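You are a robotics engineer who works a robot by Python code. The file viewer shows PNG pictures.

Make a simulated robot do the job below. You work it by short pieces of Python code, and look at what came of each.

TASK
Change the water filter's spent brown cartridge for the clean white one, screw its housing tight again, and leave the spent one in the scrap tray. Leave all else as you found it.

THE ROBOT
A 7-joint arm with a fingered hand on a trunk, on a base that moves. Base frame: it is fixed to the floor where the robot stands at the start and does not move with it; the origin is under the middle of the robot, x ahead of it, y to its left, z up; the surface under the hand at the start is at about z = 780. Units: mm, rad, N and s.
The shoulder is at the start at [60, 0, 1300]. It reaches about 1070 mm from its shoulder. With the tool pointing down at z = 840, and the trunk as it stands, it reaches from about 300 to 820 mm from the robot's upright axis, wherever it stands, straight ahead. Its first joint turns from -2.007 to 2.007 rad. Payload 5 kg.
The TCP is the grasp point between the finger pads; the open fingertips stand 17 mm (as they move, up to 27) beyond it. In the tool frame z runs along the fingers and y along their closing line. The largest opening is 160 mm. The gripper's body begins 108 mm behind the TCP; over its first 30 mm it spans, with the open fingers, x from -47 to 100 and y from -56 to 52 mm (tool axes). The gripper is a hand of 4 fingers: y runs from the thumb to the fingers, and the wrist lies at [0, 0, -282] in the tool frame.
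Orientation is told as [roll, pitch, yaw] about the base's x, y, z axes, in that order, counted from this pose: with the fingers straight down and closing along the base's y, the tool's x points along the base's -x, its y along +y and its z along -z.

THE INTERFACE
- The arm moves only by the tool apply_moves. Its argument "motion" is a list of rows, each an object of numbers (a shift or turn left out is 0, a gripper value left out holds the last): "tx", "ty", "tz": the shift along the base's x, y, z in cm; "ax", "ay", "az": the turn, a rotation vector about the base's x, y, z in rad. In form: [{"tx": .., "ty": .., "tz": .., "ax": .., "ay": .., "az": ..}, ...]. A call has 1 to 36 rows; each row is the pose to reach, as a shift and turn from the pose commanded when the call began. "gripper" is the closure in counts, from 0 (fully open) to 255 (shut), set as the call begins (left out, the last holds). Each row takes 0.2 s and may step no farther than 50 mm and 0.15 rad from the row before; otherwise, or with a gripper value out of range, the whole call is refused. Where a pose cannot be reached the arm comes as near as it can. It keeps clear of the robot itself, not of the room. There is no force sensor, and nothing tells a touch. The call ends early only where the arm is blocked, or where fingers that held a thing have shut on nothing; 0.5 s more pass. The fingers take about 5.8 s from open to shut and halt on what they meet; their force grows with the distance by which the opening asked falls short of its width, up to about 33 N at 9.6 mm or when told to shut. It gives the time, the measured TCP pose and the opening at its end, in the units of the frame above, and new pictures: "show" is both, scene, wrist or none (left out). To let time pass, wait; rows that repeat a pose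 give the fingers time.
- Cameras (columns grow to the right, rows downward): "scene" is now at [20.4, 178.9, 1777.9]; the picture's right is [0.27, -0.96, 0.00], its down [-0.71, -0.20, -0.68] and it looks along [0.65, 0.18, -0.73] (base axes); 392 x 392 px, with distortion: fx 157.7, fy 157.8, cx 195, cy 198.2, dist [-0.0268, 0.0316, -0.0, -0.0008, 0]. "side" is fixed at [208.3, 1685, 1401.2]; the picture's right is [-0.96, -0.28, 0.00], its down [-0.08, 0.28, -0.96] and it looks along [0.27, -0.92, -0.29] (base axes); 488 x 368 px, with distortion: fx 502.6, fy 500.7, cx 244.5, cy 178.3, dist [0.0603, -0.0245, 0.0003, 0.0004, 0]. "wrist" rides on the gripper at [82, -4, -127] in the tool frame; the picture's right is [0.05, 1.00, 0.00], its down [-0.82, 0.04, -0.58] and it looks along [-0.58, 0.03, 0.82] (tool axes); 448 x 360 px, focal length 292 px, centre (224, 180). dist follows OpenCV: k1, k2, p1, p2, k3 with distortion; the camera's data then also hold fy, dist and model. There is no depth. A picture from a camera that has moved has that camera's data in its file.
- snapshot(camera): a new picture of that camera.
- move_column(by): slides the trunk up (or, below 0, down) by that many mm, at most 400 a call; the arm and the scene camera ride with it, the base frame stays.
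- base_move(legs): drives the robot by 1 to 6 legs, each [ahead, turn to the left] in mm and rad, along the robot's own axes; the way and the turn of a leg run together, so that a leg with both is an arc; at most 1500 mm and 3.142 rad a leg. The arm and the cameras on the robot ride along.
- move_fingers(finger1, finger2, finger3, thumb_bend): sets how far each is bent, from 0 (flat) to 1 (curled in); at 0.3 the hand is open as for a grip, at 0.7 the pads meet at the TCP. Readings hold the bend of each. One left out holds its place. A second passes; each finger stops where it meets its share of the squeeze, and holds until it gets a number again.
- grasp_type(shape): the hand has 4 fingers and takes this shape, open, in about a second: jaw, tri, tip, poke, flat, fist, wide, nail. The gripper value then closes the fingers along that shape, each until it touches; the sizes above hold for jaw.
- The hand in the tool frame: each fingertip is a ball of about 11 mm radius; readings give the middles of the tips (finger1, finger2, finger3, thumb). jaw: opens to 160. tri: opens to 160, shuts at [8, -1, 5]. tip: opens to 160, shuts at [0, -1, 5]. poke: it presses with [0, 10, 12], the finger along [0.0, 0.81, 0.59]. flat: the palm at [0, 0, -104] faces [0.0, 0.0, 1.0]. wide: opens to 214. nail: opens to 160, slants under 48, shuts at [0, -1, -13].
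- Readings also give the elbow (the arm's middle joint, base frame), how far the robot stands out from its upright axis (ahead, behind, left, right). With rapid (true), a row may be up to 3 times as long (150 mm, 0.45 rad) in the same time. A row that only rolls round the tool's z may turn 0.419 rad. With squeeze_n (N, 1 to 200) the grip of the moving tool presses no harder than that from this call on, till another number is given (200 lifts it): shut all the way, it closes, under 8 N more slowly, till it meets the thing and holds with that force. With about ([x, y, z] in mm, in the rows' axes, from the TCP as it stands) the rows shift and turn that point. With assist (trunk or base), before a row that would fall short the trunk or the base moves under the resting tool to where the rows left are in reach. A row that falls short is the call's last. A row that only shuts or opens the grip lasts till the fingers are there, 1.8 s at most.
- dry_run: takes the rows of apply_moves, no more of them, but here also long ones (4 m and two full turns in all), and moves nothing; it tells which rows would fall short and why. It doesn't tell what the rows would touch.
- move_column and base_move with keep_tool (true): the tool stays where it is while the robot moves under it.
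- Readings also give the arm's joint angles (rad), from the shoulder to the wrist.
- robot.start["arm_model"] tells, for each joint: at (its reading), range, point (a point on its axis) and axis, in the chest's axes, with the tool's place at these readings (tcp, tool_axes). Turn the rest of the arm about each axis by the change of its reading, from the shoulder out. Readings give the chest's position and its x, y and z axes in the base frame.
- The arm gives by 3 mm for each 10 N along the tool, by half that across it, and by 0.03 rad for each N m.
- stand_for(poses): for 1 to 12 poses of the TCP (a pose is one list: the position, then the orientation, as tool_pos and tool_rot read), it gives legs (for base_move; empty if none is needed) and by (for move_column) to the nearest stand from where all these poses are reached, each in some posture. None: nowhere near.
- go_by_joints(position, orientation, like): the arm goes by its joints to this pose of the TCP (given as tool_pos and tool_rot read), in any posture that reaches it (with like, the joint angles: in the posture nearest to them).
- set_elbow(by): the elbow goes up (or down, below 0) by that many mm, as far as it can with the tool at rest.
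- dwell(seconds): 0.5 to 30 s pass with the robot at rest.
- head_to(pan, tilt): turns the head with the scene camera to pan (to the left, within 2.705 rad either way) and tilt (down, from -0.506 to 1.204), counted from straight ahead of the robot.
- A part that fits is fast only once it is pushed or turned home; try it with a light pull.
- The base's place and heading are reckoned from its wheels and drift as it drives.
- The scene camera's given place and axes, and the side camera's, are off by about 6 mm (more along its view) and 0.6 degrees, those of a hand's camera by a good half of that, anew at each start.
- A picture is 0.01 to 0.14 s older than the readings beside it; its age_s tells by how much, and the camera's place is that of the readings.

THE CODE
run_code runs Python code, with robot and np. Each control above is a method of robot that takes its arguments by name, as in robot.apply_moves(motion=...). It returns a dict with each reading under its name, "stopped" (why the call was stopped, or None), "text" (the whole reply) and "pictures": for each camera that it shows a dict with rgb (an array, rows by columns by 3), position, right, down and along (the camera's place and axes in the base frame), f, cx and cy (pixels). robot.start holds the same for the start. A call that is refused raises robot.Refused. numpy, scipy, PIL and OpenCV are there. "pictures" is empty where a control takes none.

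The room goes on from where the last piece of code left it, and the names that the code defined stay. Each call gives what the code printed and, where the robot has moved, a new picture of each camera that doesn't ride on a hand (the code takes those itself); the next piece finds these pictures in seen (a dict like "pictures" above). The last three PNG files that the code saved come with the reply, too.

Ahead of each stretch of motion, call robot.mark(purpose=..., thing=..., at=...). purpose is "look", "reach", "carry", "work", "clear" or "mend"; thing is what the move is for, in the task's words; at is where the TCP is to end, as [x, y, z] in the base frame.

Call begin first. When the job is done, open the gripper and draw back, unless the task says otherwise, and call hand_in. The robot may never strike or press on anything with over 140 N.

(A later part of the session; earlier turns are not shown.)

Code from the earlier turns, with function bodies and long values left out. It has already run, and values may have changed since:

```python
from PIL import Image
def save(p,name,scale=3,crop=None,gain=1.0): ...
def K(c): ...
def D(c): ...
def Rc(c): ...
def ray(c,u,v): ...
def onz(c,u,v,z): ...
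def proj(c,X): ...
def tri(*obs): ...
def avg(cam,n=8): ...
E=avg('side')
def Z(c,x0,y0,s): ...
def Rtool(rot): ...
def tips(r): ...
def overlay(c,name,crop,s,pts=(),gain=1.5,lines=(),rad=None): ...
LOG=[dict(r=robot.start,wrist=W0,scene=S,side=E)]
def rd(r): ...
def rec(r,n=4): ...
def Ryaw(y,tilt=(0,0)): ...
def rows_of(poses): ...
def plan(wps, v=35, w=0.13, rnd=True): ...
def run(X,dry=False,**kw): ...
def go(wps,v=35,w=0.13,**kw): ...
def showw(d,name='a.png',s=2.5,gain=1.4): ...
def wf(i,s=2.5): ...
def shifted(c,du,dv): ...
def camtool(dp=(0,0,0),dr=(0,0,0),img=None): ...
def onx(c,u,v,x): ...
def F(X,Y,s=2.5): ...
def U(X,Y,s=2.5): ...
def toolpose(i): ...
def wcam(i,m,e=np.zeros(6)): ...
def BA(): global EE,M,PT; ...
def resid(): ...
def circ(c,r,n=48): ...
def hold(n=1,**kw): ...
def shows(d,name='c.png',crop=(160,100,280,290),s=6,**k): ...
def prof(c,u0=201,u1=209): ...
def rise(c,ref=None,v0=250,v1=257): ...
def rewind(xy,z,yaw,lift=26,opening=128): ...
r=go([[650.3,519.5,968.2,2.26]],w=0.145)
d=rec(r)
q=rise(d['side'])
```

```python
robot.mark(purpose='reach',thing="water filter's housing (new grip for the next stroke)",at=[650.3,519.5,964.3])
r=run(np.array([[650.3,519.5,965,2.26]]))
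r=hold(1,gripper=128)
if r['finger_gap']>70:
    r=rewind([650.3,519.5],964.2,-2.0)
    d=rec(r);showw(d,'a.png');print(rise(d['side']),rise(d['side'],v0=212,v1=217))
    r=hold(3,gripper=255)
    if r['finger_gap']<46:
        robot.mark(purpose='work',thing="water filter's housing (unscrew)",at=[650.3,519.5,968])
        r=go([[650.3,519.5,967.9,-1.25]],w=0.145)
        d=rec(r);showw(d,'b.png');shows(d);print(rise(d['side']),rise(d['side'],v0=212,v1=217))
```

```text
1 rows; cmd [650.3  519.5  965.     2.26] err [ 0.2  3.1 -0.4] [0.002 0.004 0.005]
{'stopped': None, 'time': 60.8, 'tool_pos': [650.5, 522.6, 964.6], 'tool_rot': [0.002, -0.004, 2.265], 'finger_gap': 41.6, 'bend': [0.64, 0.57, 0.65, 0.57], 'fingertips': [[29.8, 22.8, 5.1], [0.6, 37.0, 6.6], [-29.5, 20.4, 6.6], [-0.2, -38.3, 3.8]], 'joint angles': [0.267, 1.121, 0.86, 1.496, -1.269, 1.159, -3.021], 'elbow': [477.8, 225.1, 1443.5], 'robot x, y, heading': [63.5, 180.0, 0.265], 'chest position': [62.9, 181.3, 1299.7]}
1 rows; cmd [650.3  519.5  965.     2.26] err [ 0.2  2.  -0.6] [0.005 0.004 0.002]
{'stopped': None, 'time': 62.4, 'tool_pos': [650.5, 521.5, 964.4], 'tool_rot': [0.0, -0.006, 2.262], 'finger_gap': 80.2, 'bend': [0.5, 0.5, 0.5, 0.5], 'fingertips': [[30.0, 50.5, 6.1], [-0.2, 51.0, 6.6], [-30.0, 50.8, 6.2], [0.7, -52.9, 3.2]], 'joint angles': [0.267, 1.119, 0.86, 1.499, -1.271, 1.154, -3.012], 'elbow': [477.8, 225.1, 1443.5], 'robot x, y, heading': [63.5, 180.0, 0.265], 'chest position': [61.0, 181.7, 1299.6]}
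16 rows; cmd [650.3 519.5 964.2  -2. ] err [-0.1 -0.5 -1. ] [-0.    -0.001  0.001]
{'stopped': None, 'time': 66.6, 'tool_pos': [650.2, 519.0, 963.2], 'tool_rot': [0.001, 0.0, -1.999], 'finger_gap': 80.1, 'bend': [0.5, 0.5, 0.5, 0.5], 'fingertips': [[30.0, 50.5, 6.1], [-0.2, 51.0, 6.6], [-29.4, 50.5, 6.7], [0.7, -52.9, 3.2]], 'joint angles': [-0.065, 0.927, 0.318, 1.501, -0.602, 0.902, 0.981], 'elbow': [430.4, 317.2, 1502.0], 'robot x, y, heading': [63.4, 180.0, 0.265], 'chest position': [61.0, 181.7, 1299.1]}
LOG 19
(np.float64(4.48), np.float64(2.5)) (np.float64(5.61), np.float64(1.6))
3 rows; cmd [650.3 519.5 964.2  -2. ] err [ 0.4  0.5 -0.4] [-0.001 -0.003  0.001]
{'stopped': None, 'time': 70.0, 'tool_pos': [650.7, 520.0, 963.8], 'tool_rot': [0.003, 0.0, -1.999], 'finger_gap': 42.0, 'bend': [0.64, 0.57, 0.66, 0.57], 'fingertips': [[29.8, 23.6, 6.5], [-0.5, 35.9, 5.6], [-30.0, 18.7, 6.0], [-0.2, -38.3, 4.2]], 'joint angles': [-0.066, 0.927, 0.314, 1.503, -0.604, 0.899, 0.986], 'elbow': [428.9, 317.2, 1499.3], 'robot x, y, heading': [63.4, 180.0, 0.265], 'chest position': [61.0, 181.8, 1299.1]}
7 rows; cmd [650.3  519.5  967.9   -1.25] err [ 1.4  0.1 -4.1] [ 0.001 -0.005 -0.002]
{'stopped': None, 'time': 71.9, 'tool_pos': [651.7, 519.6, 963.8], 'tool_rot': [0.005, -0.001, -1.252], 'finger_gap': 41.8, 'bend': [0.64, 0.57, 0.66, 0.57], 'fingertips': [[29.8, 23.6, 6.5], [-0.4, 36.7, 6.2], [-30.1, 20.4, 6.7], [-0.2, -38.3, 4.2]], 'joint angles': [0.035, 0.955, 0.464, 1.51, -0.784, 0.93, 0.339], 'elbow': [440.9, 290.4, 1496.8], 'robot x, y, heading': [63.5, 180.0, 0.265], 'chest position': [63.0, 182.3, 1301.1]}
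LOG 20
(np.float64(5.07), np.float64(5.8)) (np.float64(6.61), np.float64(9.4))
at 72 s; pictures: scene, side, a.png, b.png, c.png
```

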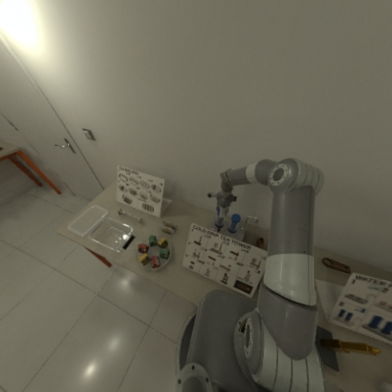

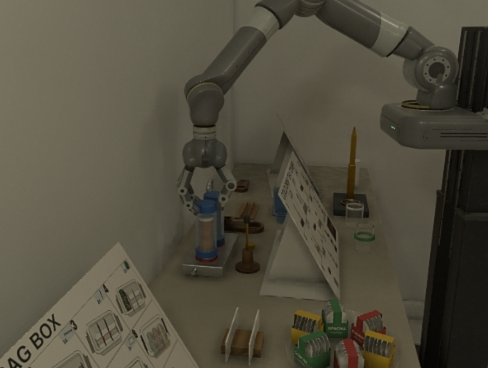

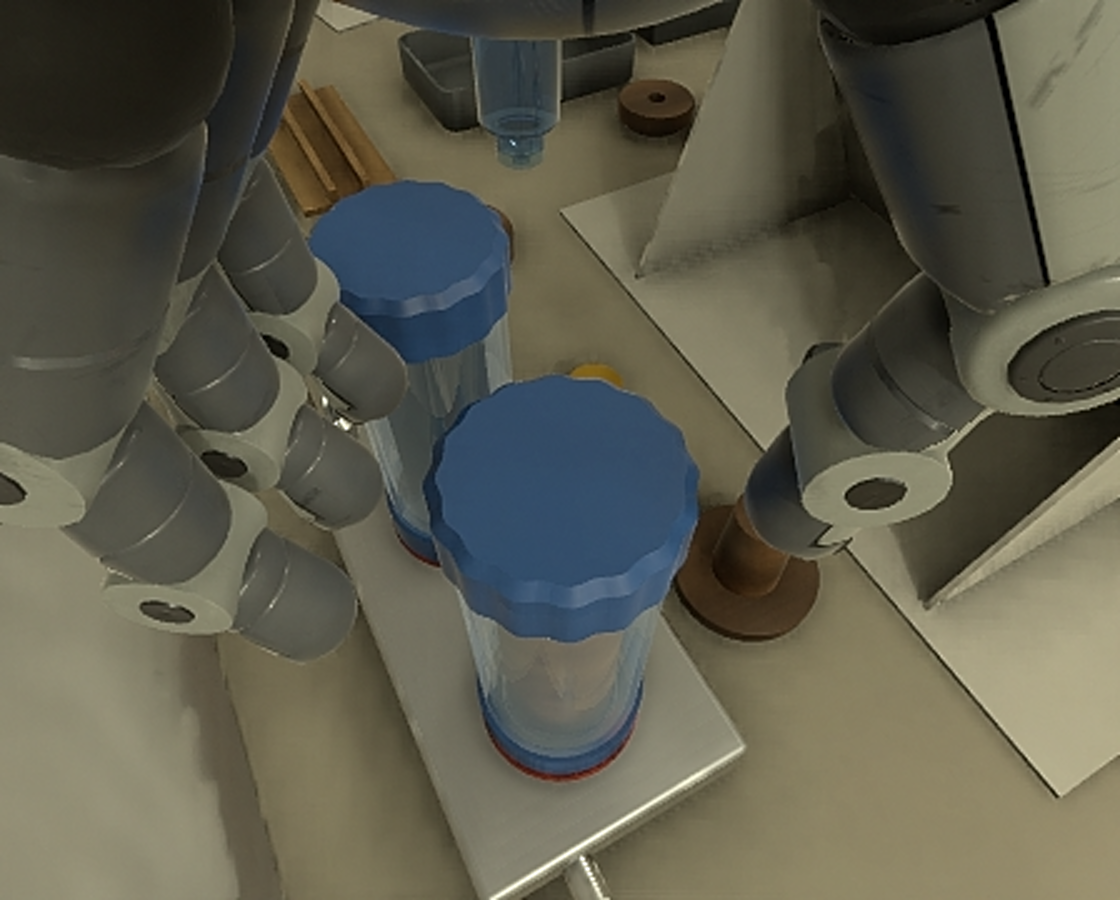

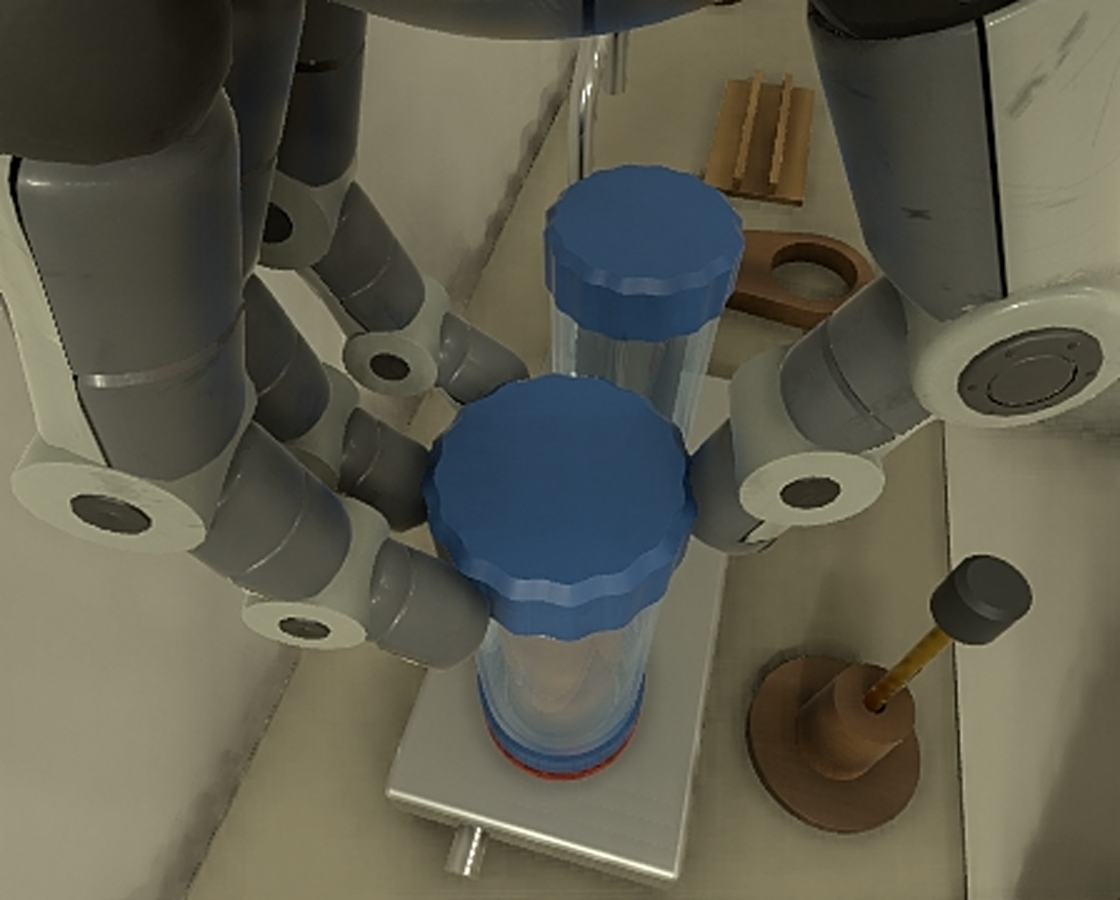

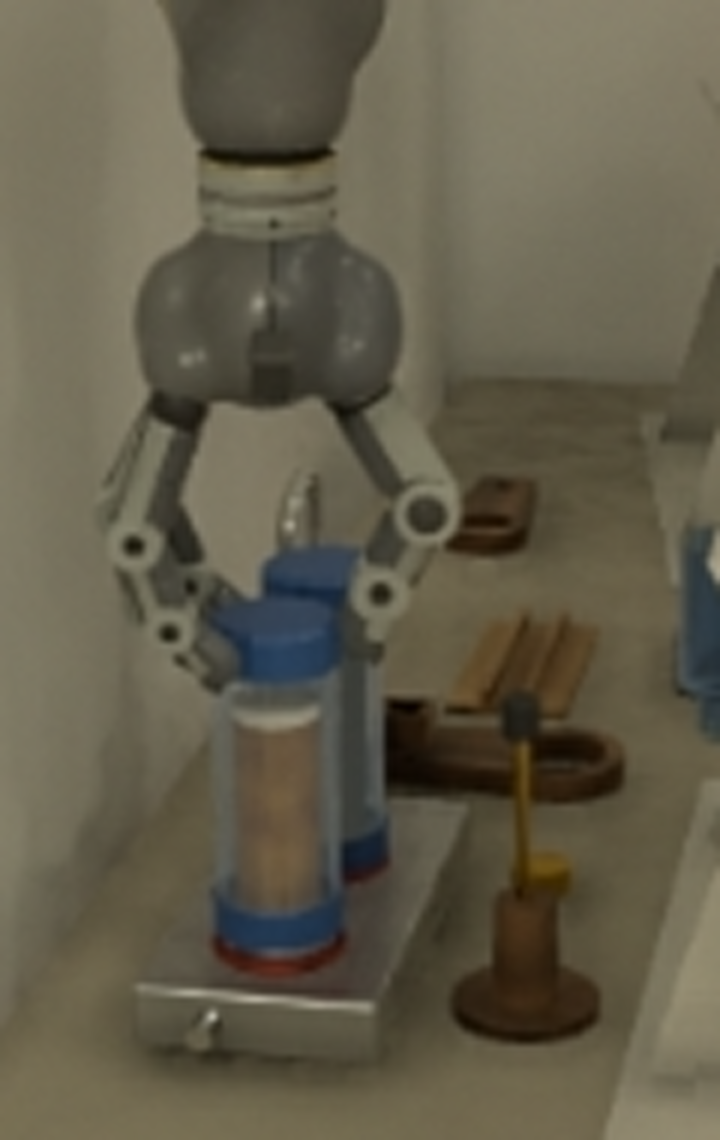

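```python
r=go([[650.3,519.5,969.3,1.5]],w=0.148)
d=rec(r);showw(d,'b.png');shows(d);print(rise(d['side']),rise(d['side'],v0=212,v1=217))
Image.fromarray(np.hstack([overlay(LOG[i]['side'],None,(190,235,222,280),10,gain=2) for i in (15,19,20,21)])).save('a.png')
```

```text
21 rows; cmd [650.3 519.5 969.3   1.5] err [ 0.5  2.2 -2.8] [0.003 0.008 0.007]
{'stopped': None, 'time': 76.5, 'tool_pos': [650.8, 521.7, 966.5], 'tool_rot': [0.008, -0.002, 1.507], 'finger_gap': 41.7, 'bend': [0.64, 0.57, 0.66, 0.57], 'fingertips': [[29.8, 23.6, 6.5], [-0.4, 36.7, 6.2], [-30.1, 20.4, 6.7], [-0.2, -38.3, 4.2]], 'joint angles': [0.248, 1.093, 0.82, 1.499, -1.213, 1.131, -2.278], 'elbow': [474.4, 230.8, 1454.6], 'robot x, y, heading': [63.4, 180.0, 0.265], 'chest position': [62.7, 182.7, 1300.2]}
LOG 21
(np.float64(7.97), np.float64(1.4)) (np.float64(22.01), np.float64(33.9))
at 76 s; pictures: scene, side, b.png, c.png, a.png
```

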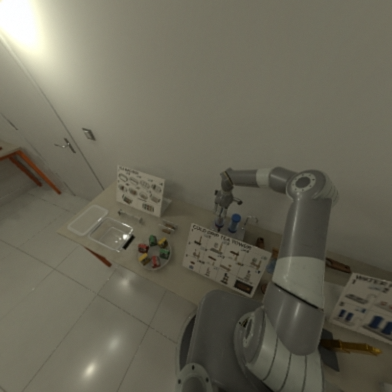

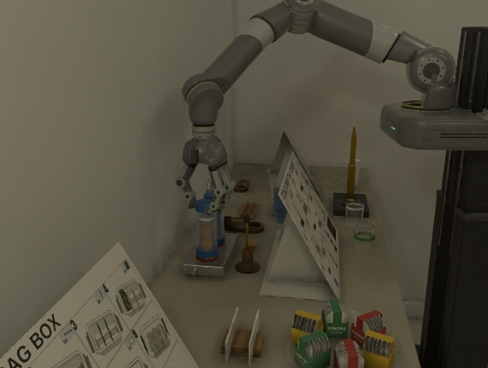

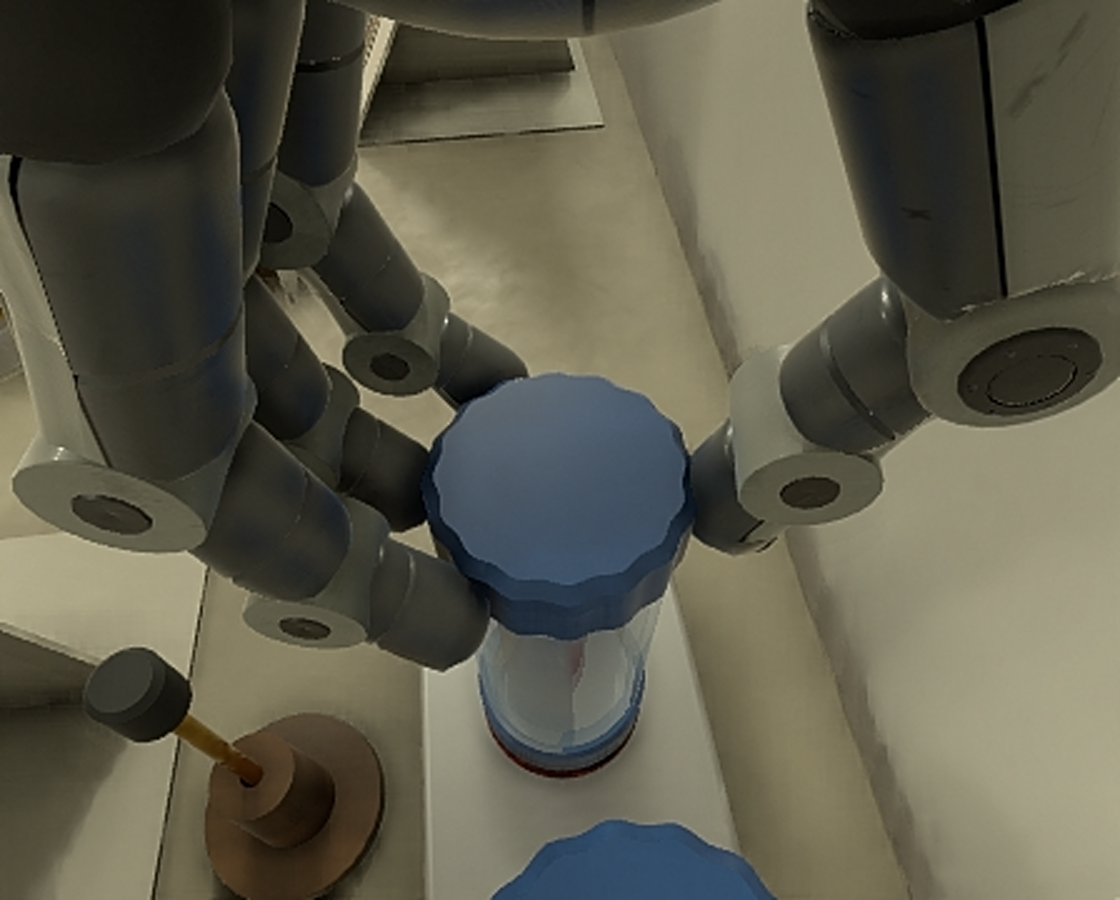

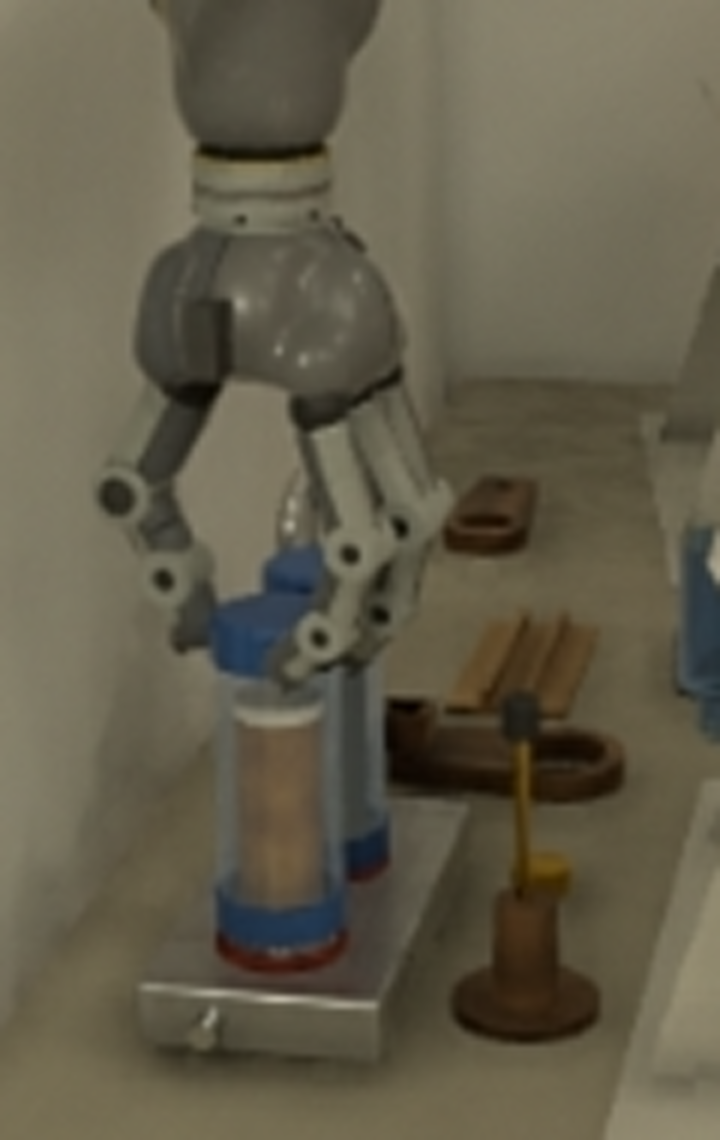

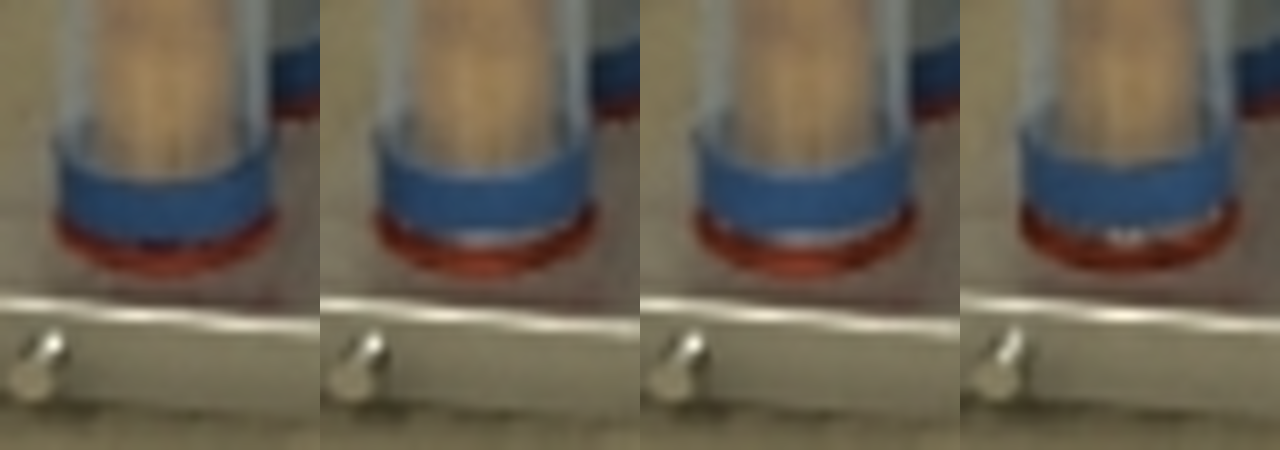

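```python
r=go([[650.3,519.5,970.8,2.24]],w=0.148)
d=rec(r);showw(d,'b.png');shows(d);print(rise(d['side']),rise(d['side'],v0=212,v1=217))
Image.fromarray(np.hstack([overlay(LOG[i]['side'],None,(190,235,222,280),10,gain=2) for i in (19,20,21,22)])).save('a.png')
```

```text
7 rows; cmd [650.3  519.5  970.8    2.24] err [ 0.2  0.8 -3.5] [0.002 0.004 0.005]
{'stopped': None, 'time': 78.2, 'tool_pos': [650.5, 520.3, 967.3], 'tool_rot': [0.002, -0.004, 2.245], 'finger_gap': 41.6, 'bend': [0.64, 0.57, 0.66, 0.57], 'fingertips': [[29.8, 23.6, 6.5], [-0.4, 36.7, 6.2], [-30.1, 20.4, 6.7], [-0.2, -38.3, 4.2]], 'joint angles': [0.278, 1.119, 0.876, 1.501, -1.283, 1.168, -2.997], 'elbow': [478.2, 222.8, 1444.3], 'robot x, y, heading': [63.4, 180.0, 0.265], 'chest position': [61.5, 181.8, 1298.6]}
LOG 22
(np.float64(9.68), np.float64(1.5)) (np.float64(10.86), np.float64(11.6))
at 78 s; pictures: scene, side, b.png, c.png, a.png
```

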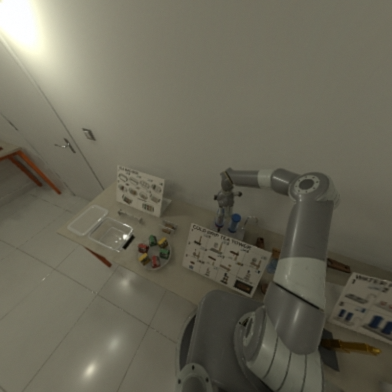

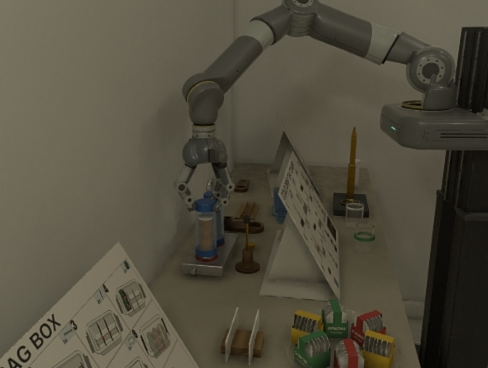

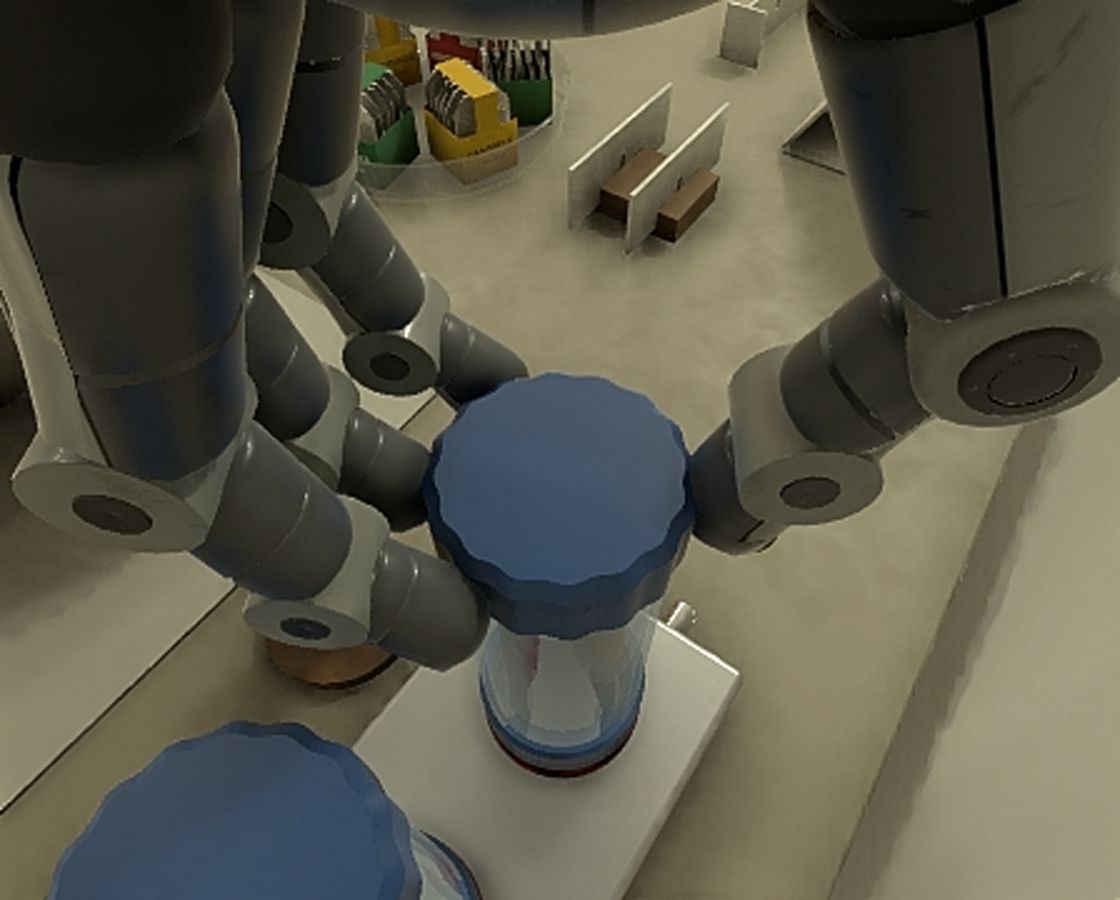

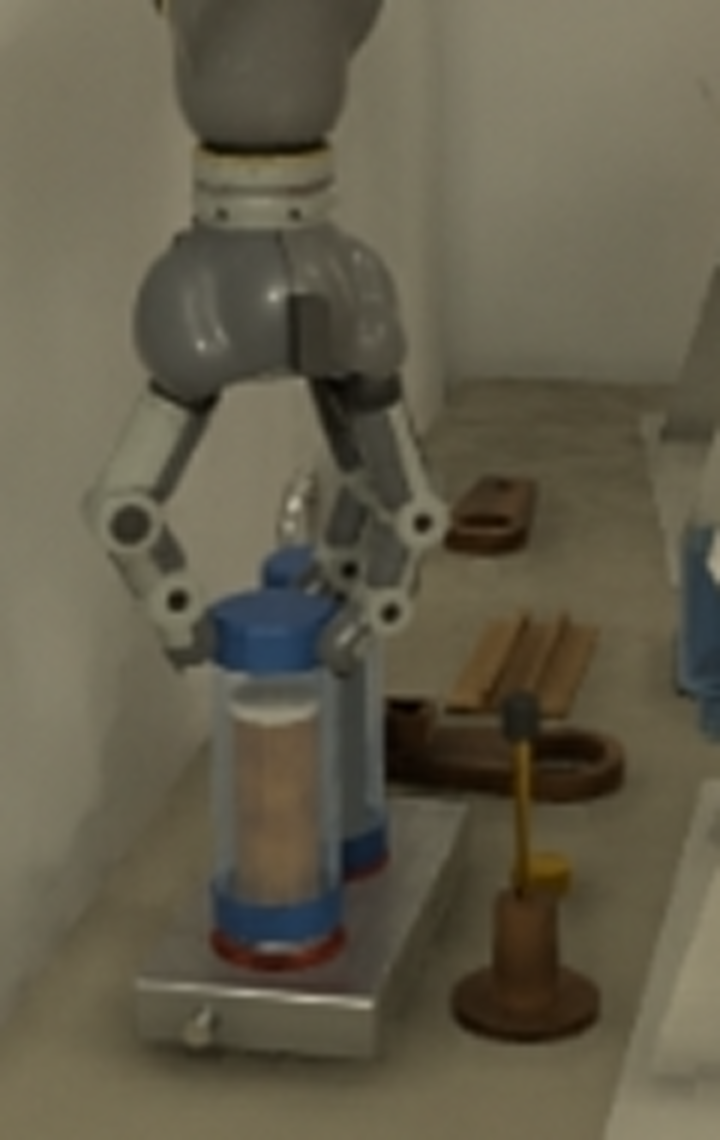

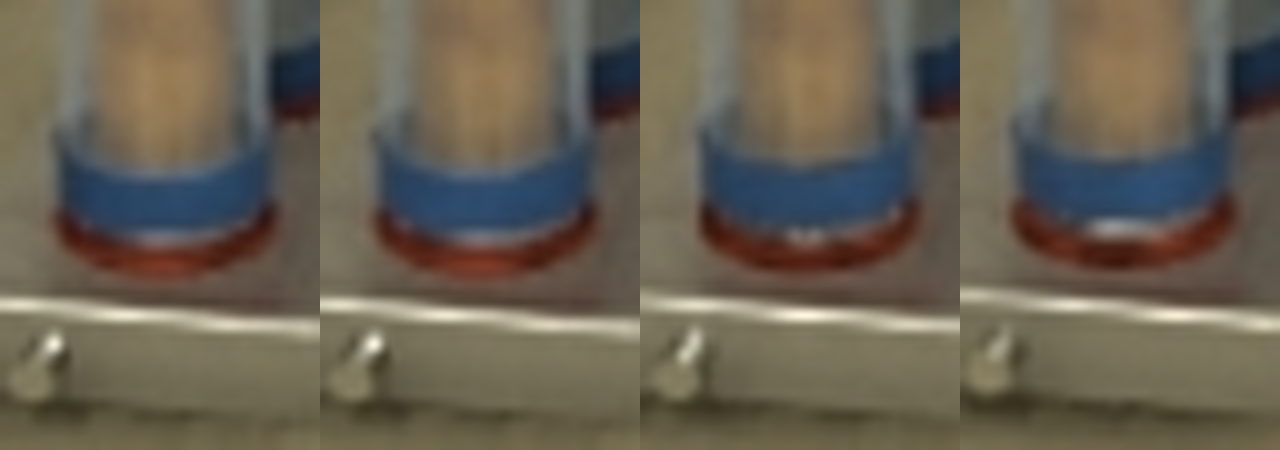

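```python
robot.mark(purpose='reach',thing="water filter's housing (new grip for the next stroke)",at=[650.8,519.5,966])
r=run(np.array([[650.3,519.5,968.5,2.24],[650.3,519.5,966.4,2.24]]))
r=hold(1,gripper=128)
if r['finger_gap']>70:
    d=rec(r);showw(d,'a.png');print(rise(d['side']),rise(d['side'],v0=212,v1=217))
    r=rewind([650.6,519.5],966.2,-2.0)
    d=rec(r);showw(d,'b.png');shows(d);print(rise(d['side']),rise(d['side'],v0=212,v1=217))
```

```text
2 rows; cmd [650.3  519.5  966.4    2.24] err [-0.2  2.9 -1.1] [0.    0.003 0.005]
{'stopped': None, 'time': 79.0, 'tool_pos': [650.1, 522.4, 965.3], 'tool_rot': [0.002, -0.002, 2.245], 'finger_gap': 41.6, 'bend': [0.64, 0.57, 0.66, 0.57], 'fingertips': [[29.8, 23.6, 6.5], [-0.2, 36.6, 5.6], [-30.7, 19.6, 5.6], [-0.2, -38.3, 4.2]], 'joint angles': [0.274, 1.122, 0.873, 1.497, -1.285, 1.164, -2.995], 'elbow': [480.6, 225.4, 1441.3], 'robot x, y, heading': [63.5, 180.0, 0.265], 'chest position': [61.2, 182.2, 1298.8]}
1 rows; cmd [650.3  519.5  966.4    2.24] err [0.1 1.4 0.2] [ 0.003 -0.002 -0.001]
{'stopped': None, 'time': 80.5, 'tool_pos': [650.4, 520.9, 966.6], 'tool_rot': [-0.003, -0.001, 2.239], 'finger_gap': 79.9, 'bend': [0.5, 0.5, 0.5, 0.5], 'fingertips': [[29.9, 50.4, 6.2], [-0.6, 51.1, 6.5], [-30.0, 51.1, 5.5], [-0.2, -52.8, 5.0]], 'joint angles': [0.278, 1.117, 0.873, 1.506, -1.285, 1.159, -2.985], 'elbow': [480.2, 223.3, 1442.7], 'robot x, y, heading': [63.5, 180.0, 0.265], 'chest position': [61.1, 181.5, 1298.7]}
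LOG 23
(np.float64(7.32), np.float64(4.3)) (np.float64(8.08), np.float64(10.3))
16 rows; cmd [650.6 519.5 966.2  -2. ] err [ 2.1  0.6 -0.4] [ 0.     0.    -0.002]
{'stopped': None, 'time': 84.1, 'tool_pos': [652.7, 520.1, 965.8], 'tool_rot': [0.0, 0.0, -2.002], 'finger_gap': 79.9, 'bend': [0.5, 0.5, 0.5, 0.5], 'fingertips': [[29.9, 50.4, 6.2], [-0.6, 51.1, 6.5], [-30.0, 51.1, 5.5], [-0.2, -52.8, 5.0]], 'joint angles': [-0.058, 0.925, 0.325, 1.499, -0.609, 0.906, 0.984], 'elbow': [431.4, 312.8, 1500.1], 'robot x, y, heading': [63.4, 180.0, 0.265], 'chest position': [62.7, 180.3, 1299.0]}
LOG 24
(np.float64(7.32), np.float64(4.3)) (np.float64(8.32), np.float64(15.8))
at 84 s; pictures: scene, side, a.png, b.png, c.png
```

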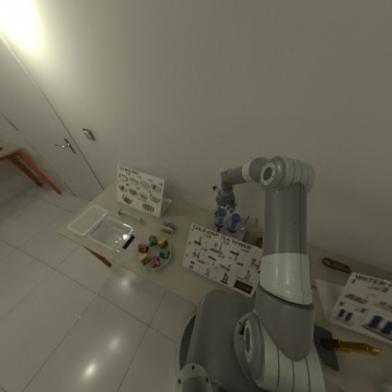

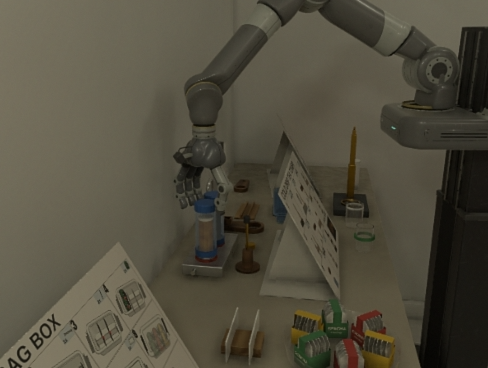

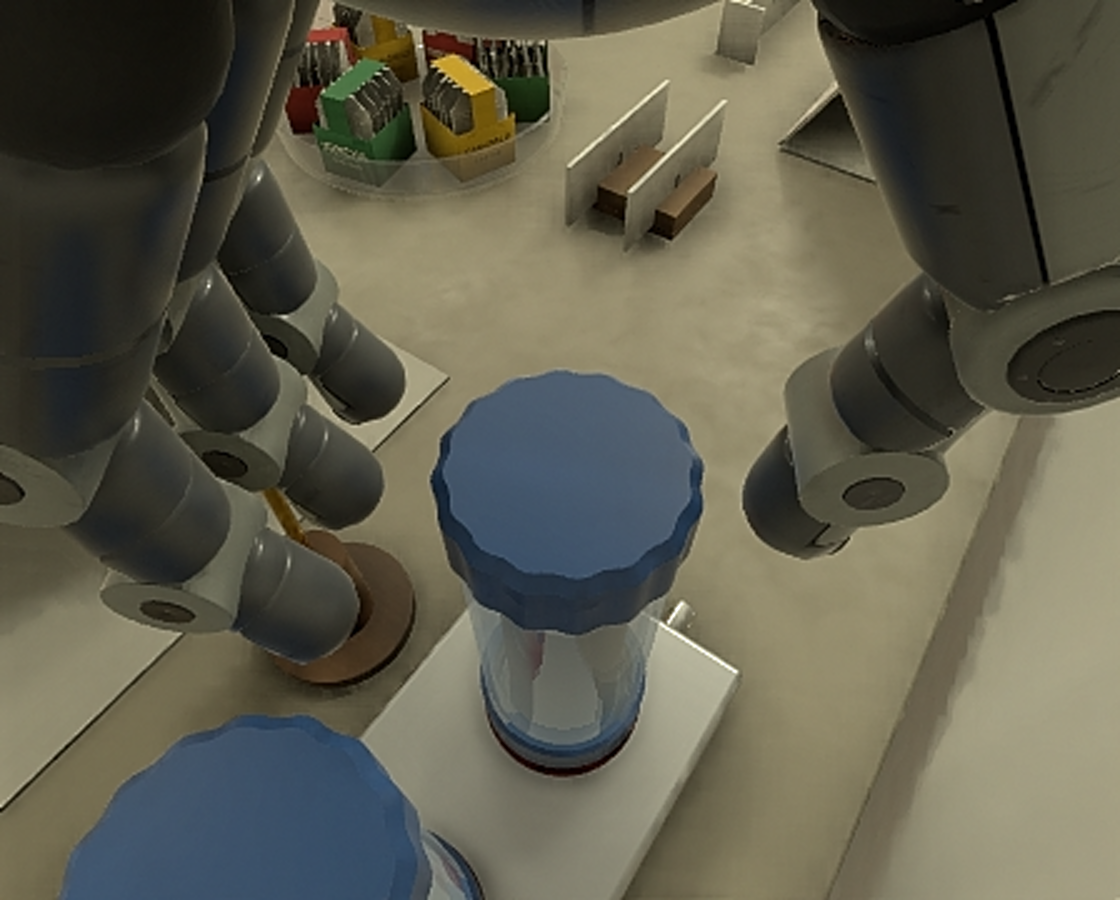

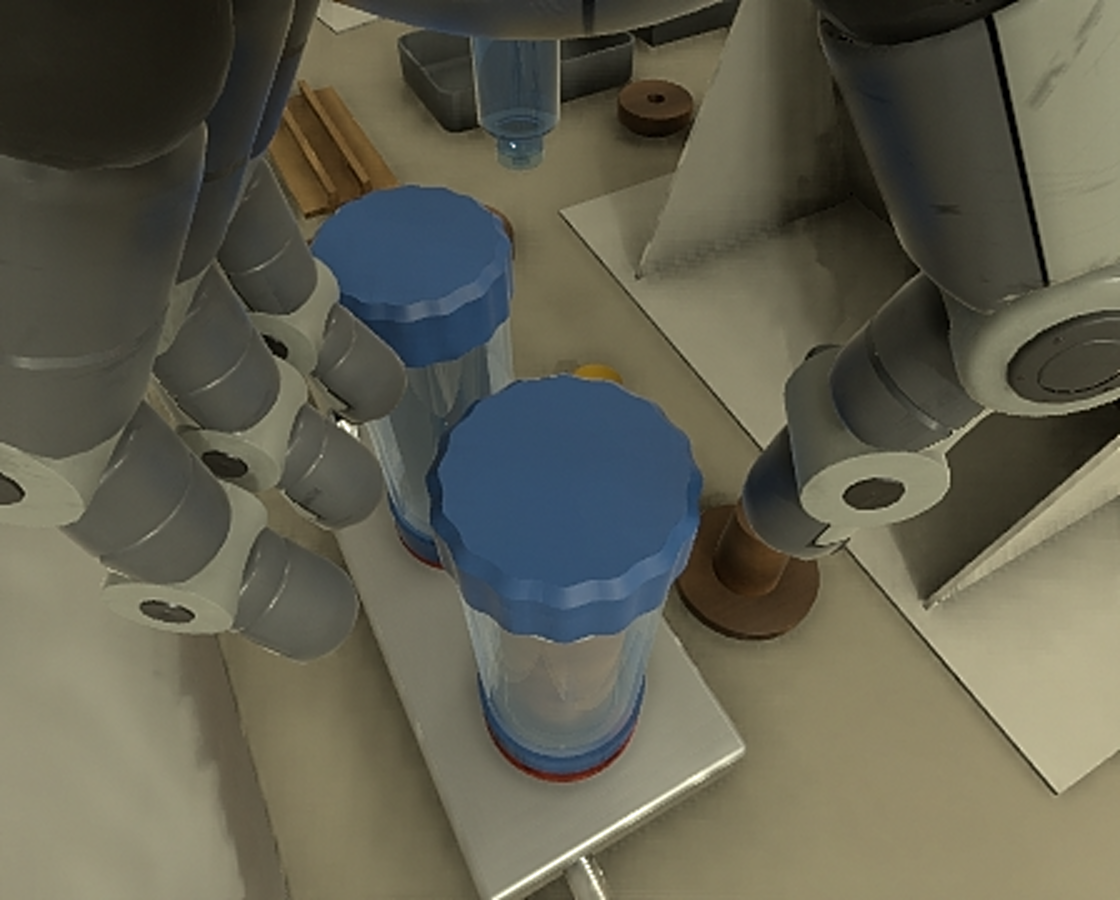

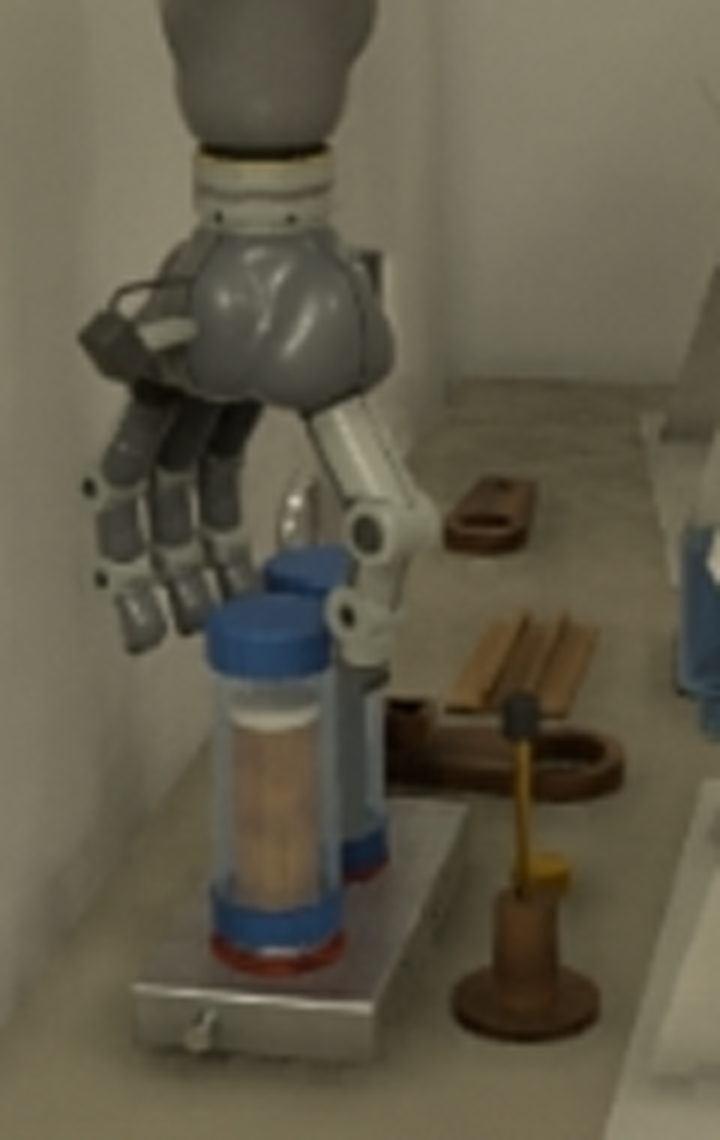

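```python
r=run(np.array([[650.6,520.7,966.0,-2.0]]),gripper=255)
r=hold(3,gripper=255)
if r['finger_gap']>45: r=hold(2,gripper=255)
robot.mark(purpose='work',thing="water filter's housing (unscrew)",at=[650.6,520.7,970])
r=go([[650.6,520.7,970.0,0.5]],w=0.148)
d=rec(r);showw(d,'b.png');shows(d);print(rise(d['side']),rise(d['side'],v0=212,v1=217))
Image.fromarray(np.hstack([overlay(LOG[i]['side'],None,(190,235,222,280),10,gain=2) for i in (21,22,24,25)])).save('a.png')
```

```text
1 rows; cmd [650.6 520.7 966.   -2. ] err [ 0.6  0.1 -0.1] [ 0.    -0.001  0.003]
{'stopped': None, 'time': 84.8, 'tool_pos': [651.2, 520.8, 965.9], 'tool_rot': [0.001, 0.001, -1.997], 'finger_gap': 67.0, 'bend': [0.54, 0.53, 0.53, 0.53], 'fingertips': [[30.5, 43.0, 6.0], [0.2, 44.2, 6.6], [-30.2, 43.9, 6.8], [-0.3, -46.9, 4.6]], 'joint angles': [-0.059, 0.925, 0.325, 1.501, -0.609, 0.904, 0.986], 'elbow': [429.2, 314.4, 1504.1], 'robot x, y, heading': [63.4, 180.0, 0.265], 'chest position': [62.5, 180.2, 1299.0]}
3 rows; cmd [650.6 520.7 966.   -2. ] err [ 0.7  0.5 -0.2] [-0.002 -0.001  0.001]
{'stopped': None, 'time': 86.9, 'tool_pos': [651.3, 521.2, 965.8], 'tool_rot': [0.002, -0.001, -1.999], 'finger_gap': 43.0, 'bend': [0.65, 0.57, 0.65, 0.57], 'fingertips': [[30.2, 22.1, 5.3], [0.4, 36.9, 6.0], [-29.5, 20.2, 6.0], [0.3, -38.9, 3.3]], 'joint angles': [-0.063, 0.927, 0.323, 1.501, -0.609, 0.902, 0.99], 'elbow': [431.3, 314.5, 1500.4], 'robot x, y, heading': [63.4, 180.0, 0.265], 'chest position': [62.5, 180.1, 1299.0]}
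19 rows; cmd [650.6 520.7 970.    0.5] err [ 0.8  0.4 -1. ] [ 0.006 -0.    -0.001]
{'stopped': None, 'time': 91.2, 'tool_pos': [651.4, 521.1, 969.0], 'tool_rot': [0.005, -0.003, 0.499], 'finger_gap': 42.4, 'bend': [0.65, 0.57, 0.65, 0.57], 'fingertips': [[30.2, 22.1, 5.3], [0.4, 36.9, 6.0], [-29.5, 20.2, 6.0], [0.3, -38.9, 3.3]], 'joint angles': [0.194, 1.038, 0.721, 1.504, -1.087, 1.059, -1.299], 'elbow': [465.7, 250.4, 1469.3], 'robot x, y, heading': [63.4, 180.0, 0.265], 'chest position': [62.7, 180.0, 1298.8]}
LOG 25
(np.float64(11.21), np.float64(2.9)) (np.float64(35.34), np.float64(153.3))
at 91 s; pictures: scene, side, b.png, c.png, a.png
```

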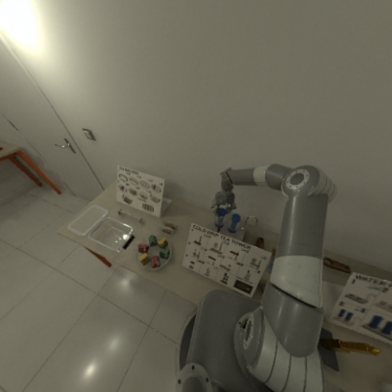

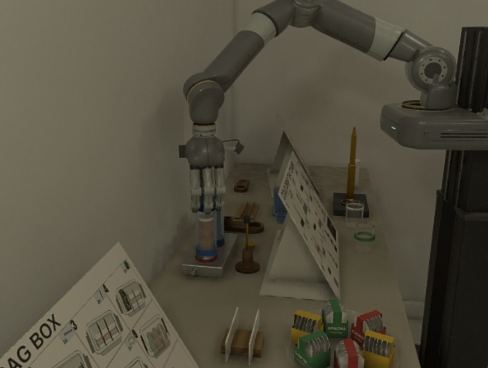

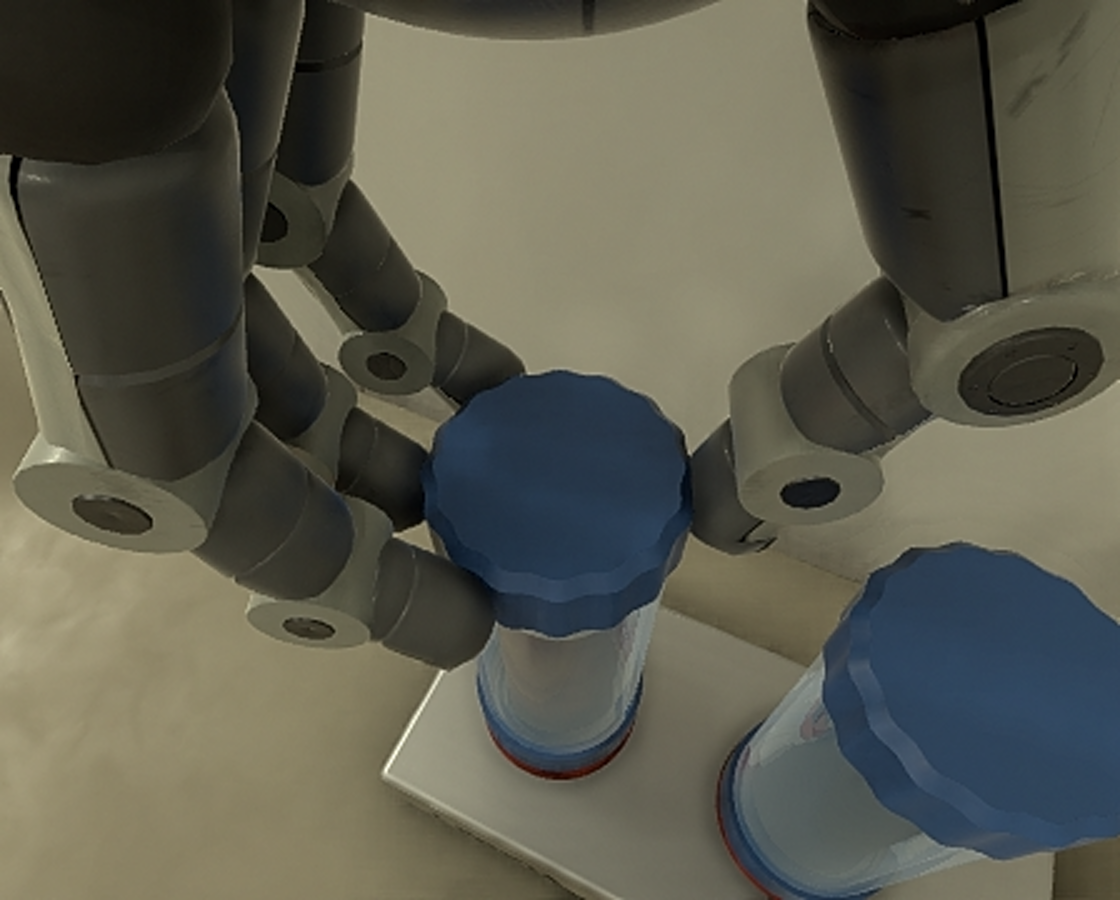

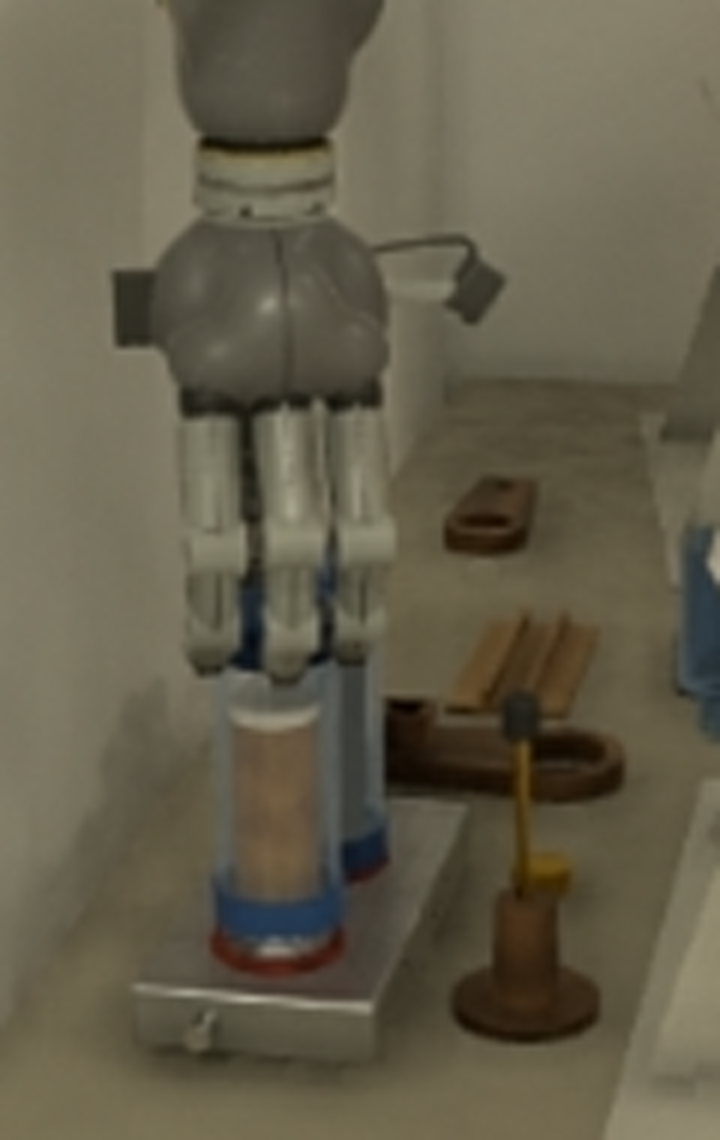

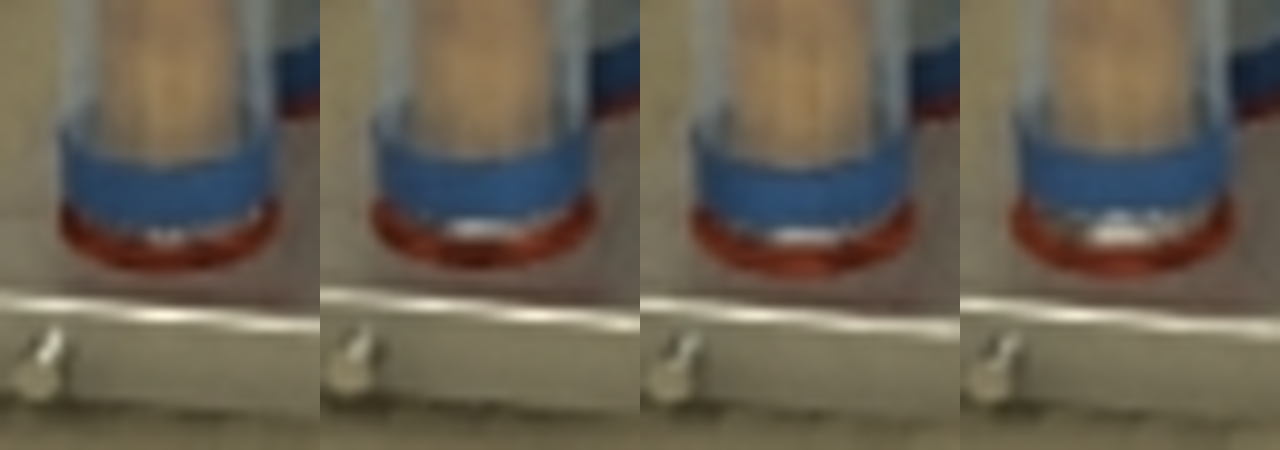

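```python
E2=shifted(E,-0.8,2.0);es=Z(E2,160,100,6)
def ony(c,u,v,y):
    o,dd=ray(c,u,v);return o+dd*(y-o[1])/dd[1]
print('cart top',ony(*es(274,703),520.7),'foot',onz(wcam(23,M),*F(448,377),780),'stand',onz(wcam(23,M),*F(625,250),780))
robot.mark(purpose='carry',thing="water filter's housing",at=[615,690,927])
r=run(np.array([[650.6,520.7,z,0.5] for z in (972,975.5,980)]))
d=rec(r);shows(d,'a.png')
q=rise(d['side'],LOG[25]['side'],263,272);print('base rise',q)
if abs(q[0])<1.0:
    r=go([[650.6,520.7,1100,0.5]],v=20)
    d=rec(r);showw(d,'b.png');shows(d,crop=(160,100,280,290))
```

```text
cart top [650.938 520.7   928.94 ] foot [479.181 619.567 780.   ] stand [486.097 771.678 780.   ]
3 rows; cmd [650.6 520.7 980.    0.5] err [ 1.1  0.2 -0.8] [ 0.004 -0.001 -0.003]
{'stopped': None, 'time': 92.1, 'tool_pos': [651.7, 520.9, 979.2], 'tool_rot': [0.003, -0.003, 0.497], 'finger_gap': 42.4, 'bend': [0.65, 0.57, 0.65, 0.57], 'fingertips': [[30.2, 22.1, 5.3], [0.4, 36.9, 6.0], [-29.5, 20.2, 6.0], [0.3, -38.9, 3.3]], 'joint angles': [0.197, 1.021, 0.726, 1.508, -1.08, 1.073, -1.306], 'elbow': [461.9, 245.5, 1478.4], 'robot x, y, heading': [63.5, 180.0, 0.265], 'chest position': [62.6, 180.2, 1298.8]}
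LOG 26
base rise (np.float64(0.06), np.float64(0.9))
8 rows; cmd [ 650.6  520.7 1100.     0.5] err [ 0.5  1.6 -0.2] [ 0.002  0.002 -0.002]
{'stopped': None, 'time': 94.2, 'tool_pos': [651.1, 522.3, 1099.8], 'tool_rot': [0.003, 0.001, 0.498], 'finger_gap': 41.6, 'bend': [0.67, 0.57, 0.65, 0.57], 'fingertips': [[30.3, 17.5, 4.5], [0.4, 36.9, 6.0], [-29.9, 22.0, 5.7], [0.3, -38.9, 3.3]], 'joint angles': [0.241, 0.85, 0.812, 1.485, -1.016, 1.29, -1.457], 'elbow': [427.8, 233.2, 1534.3], 'robot x, y, heading': [63.4, 180.0, 0.265], 'chest position': [62.5, 180.1, 1299.2]}
LOG 27
at 94 s; pictures: scene, side, a.png, b.png, c.png
```

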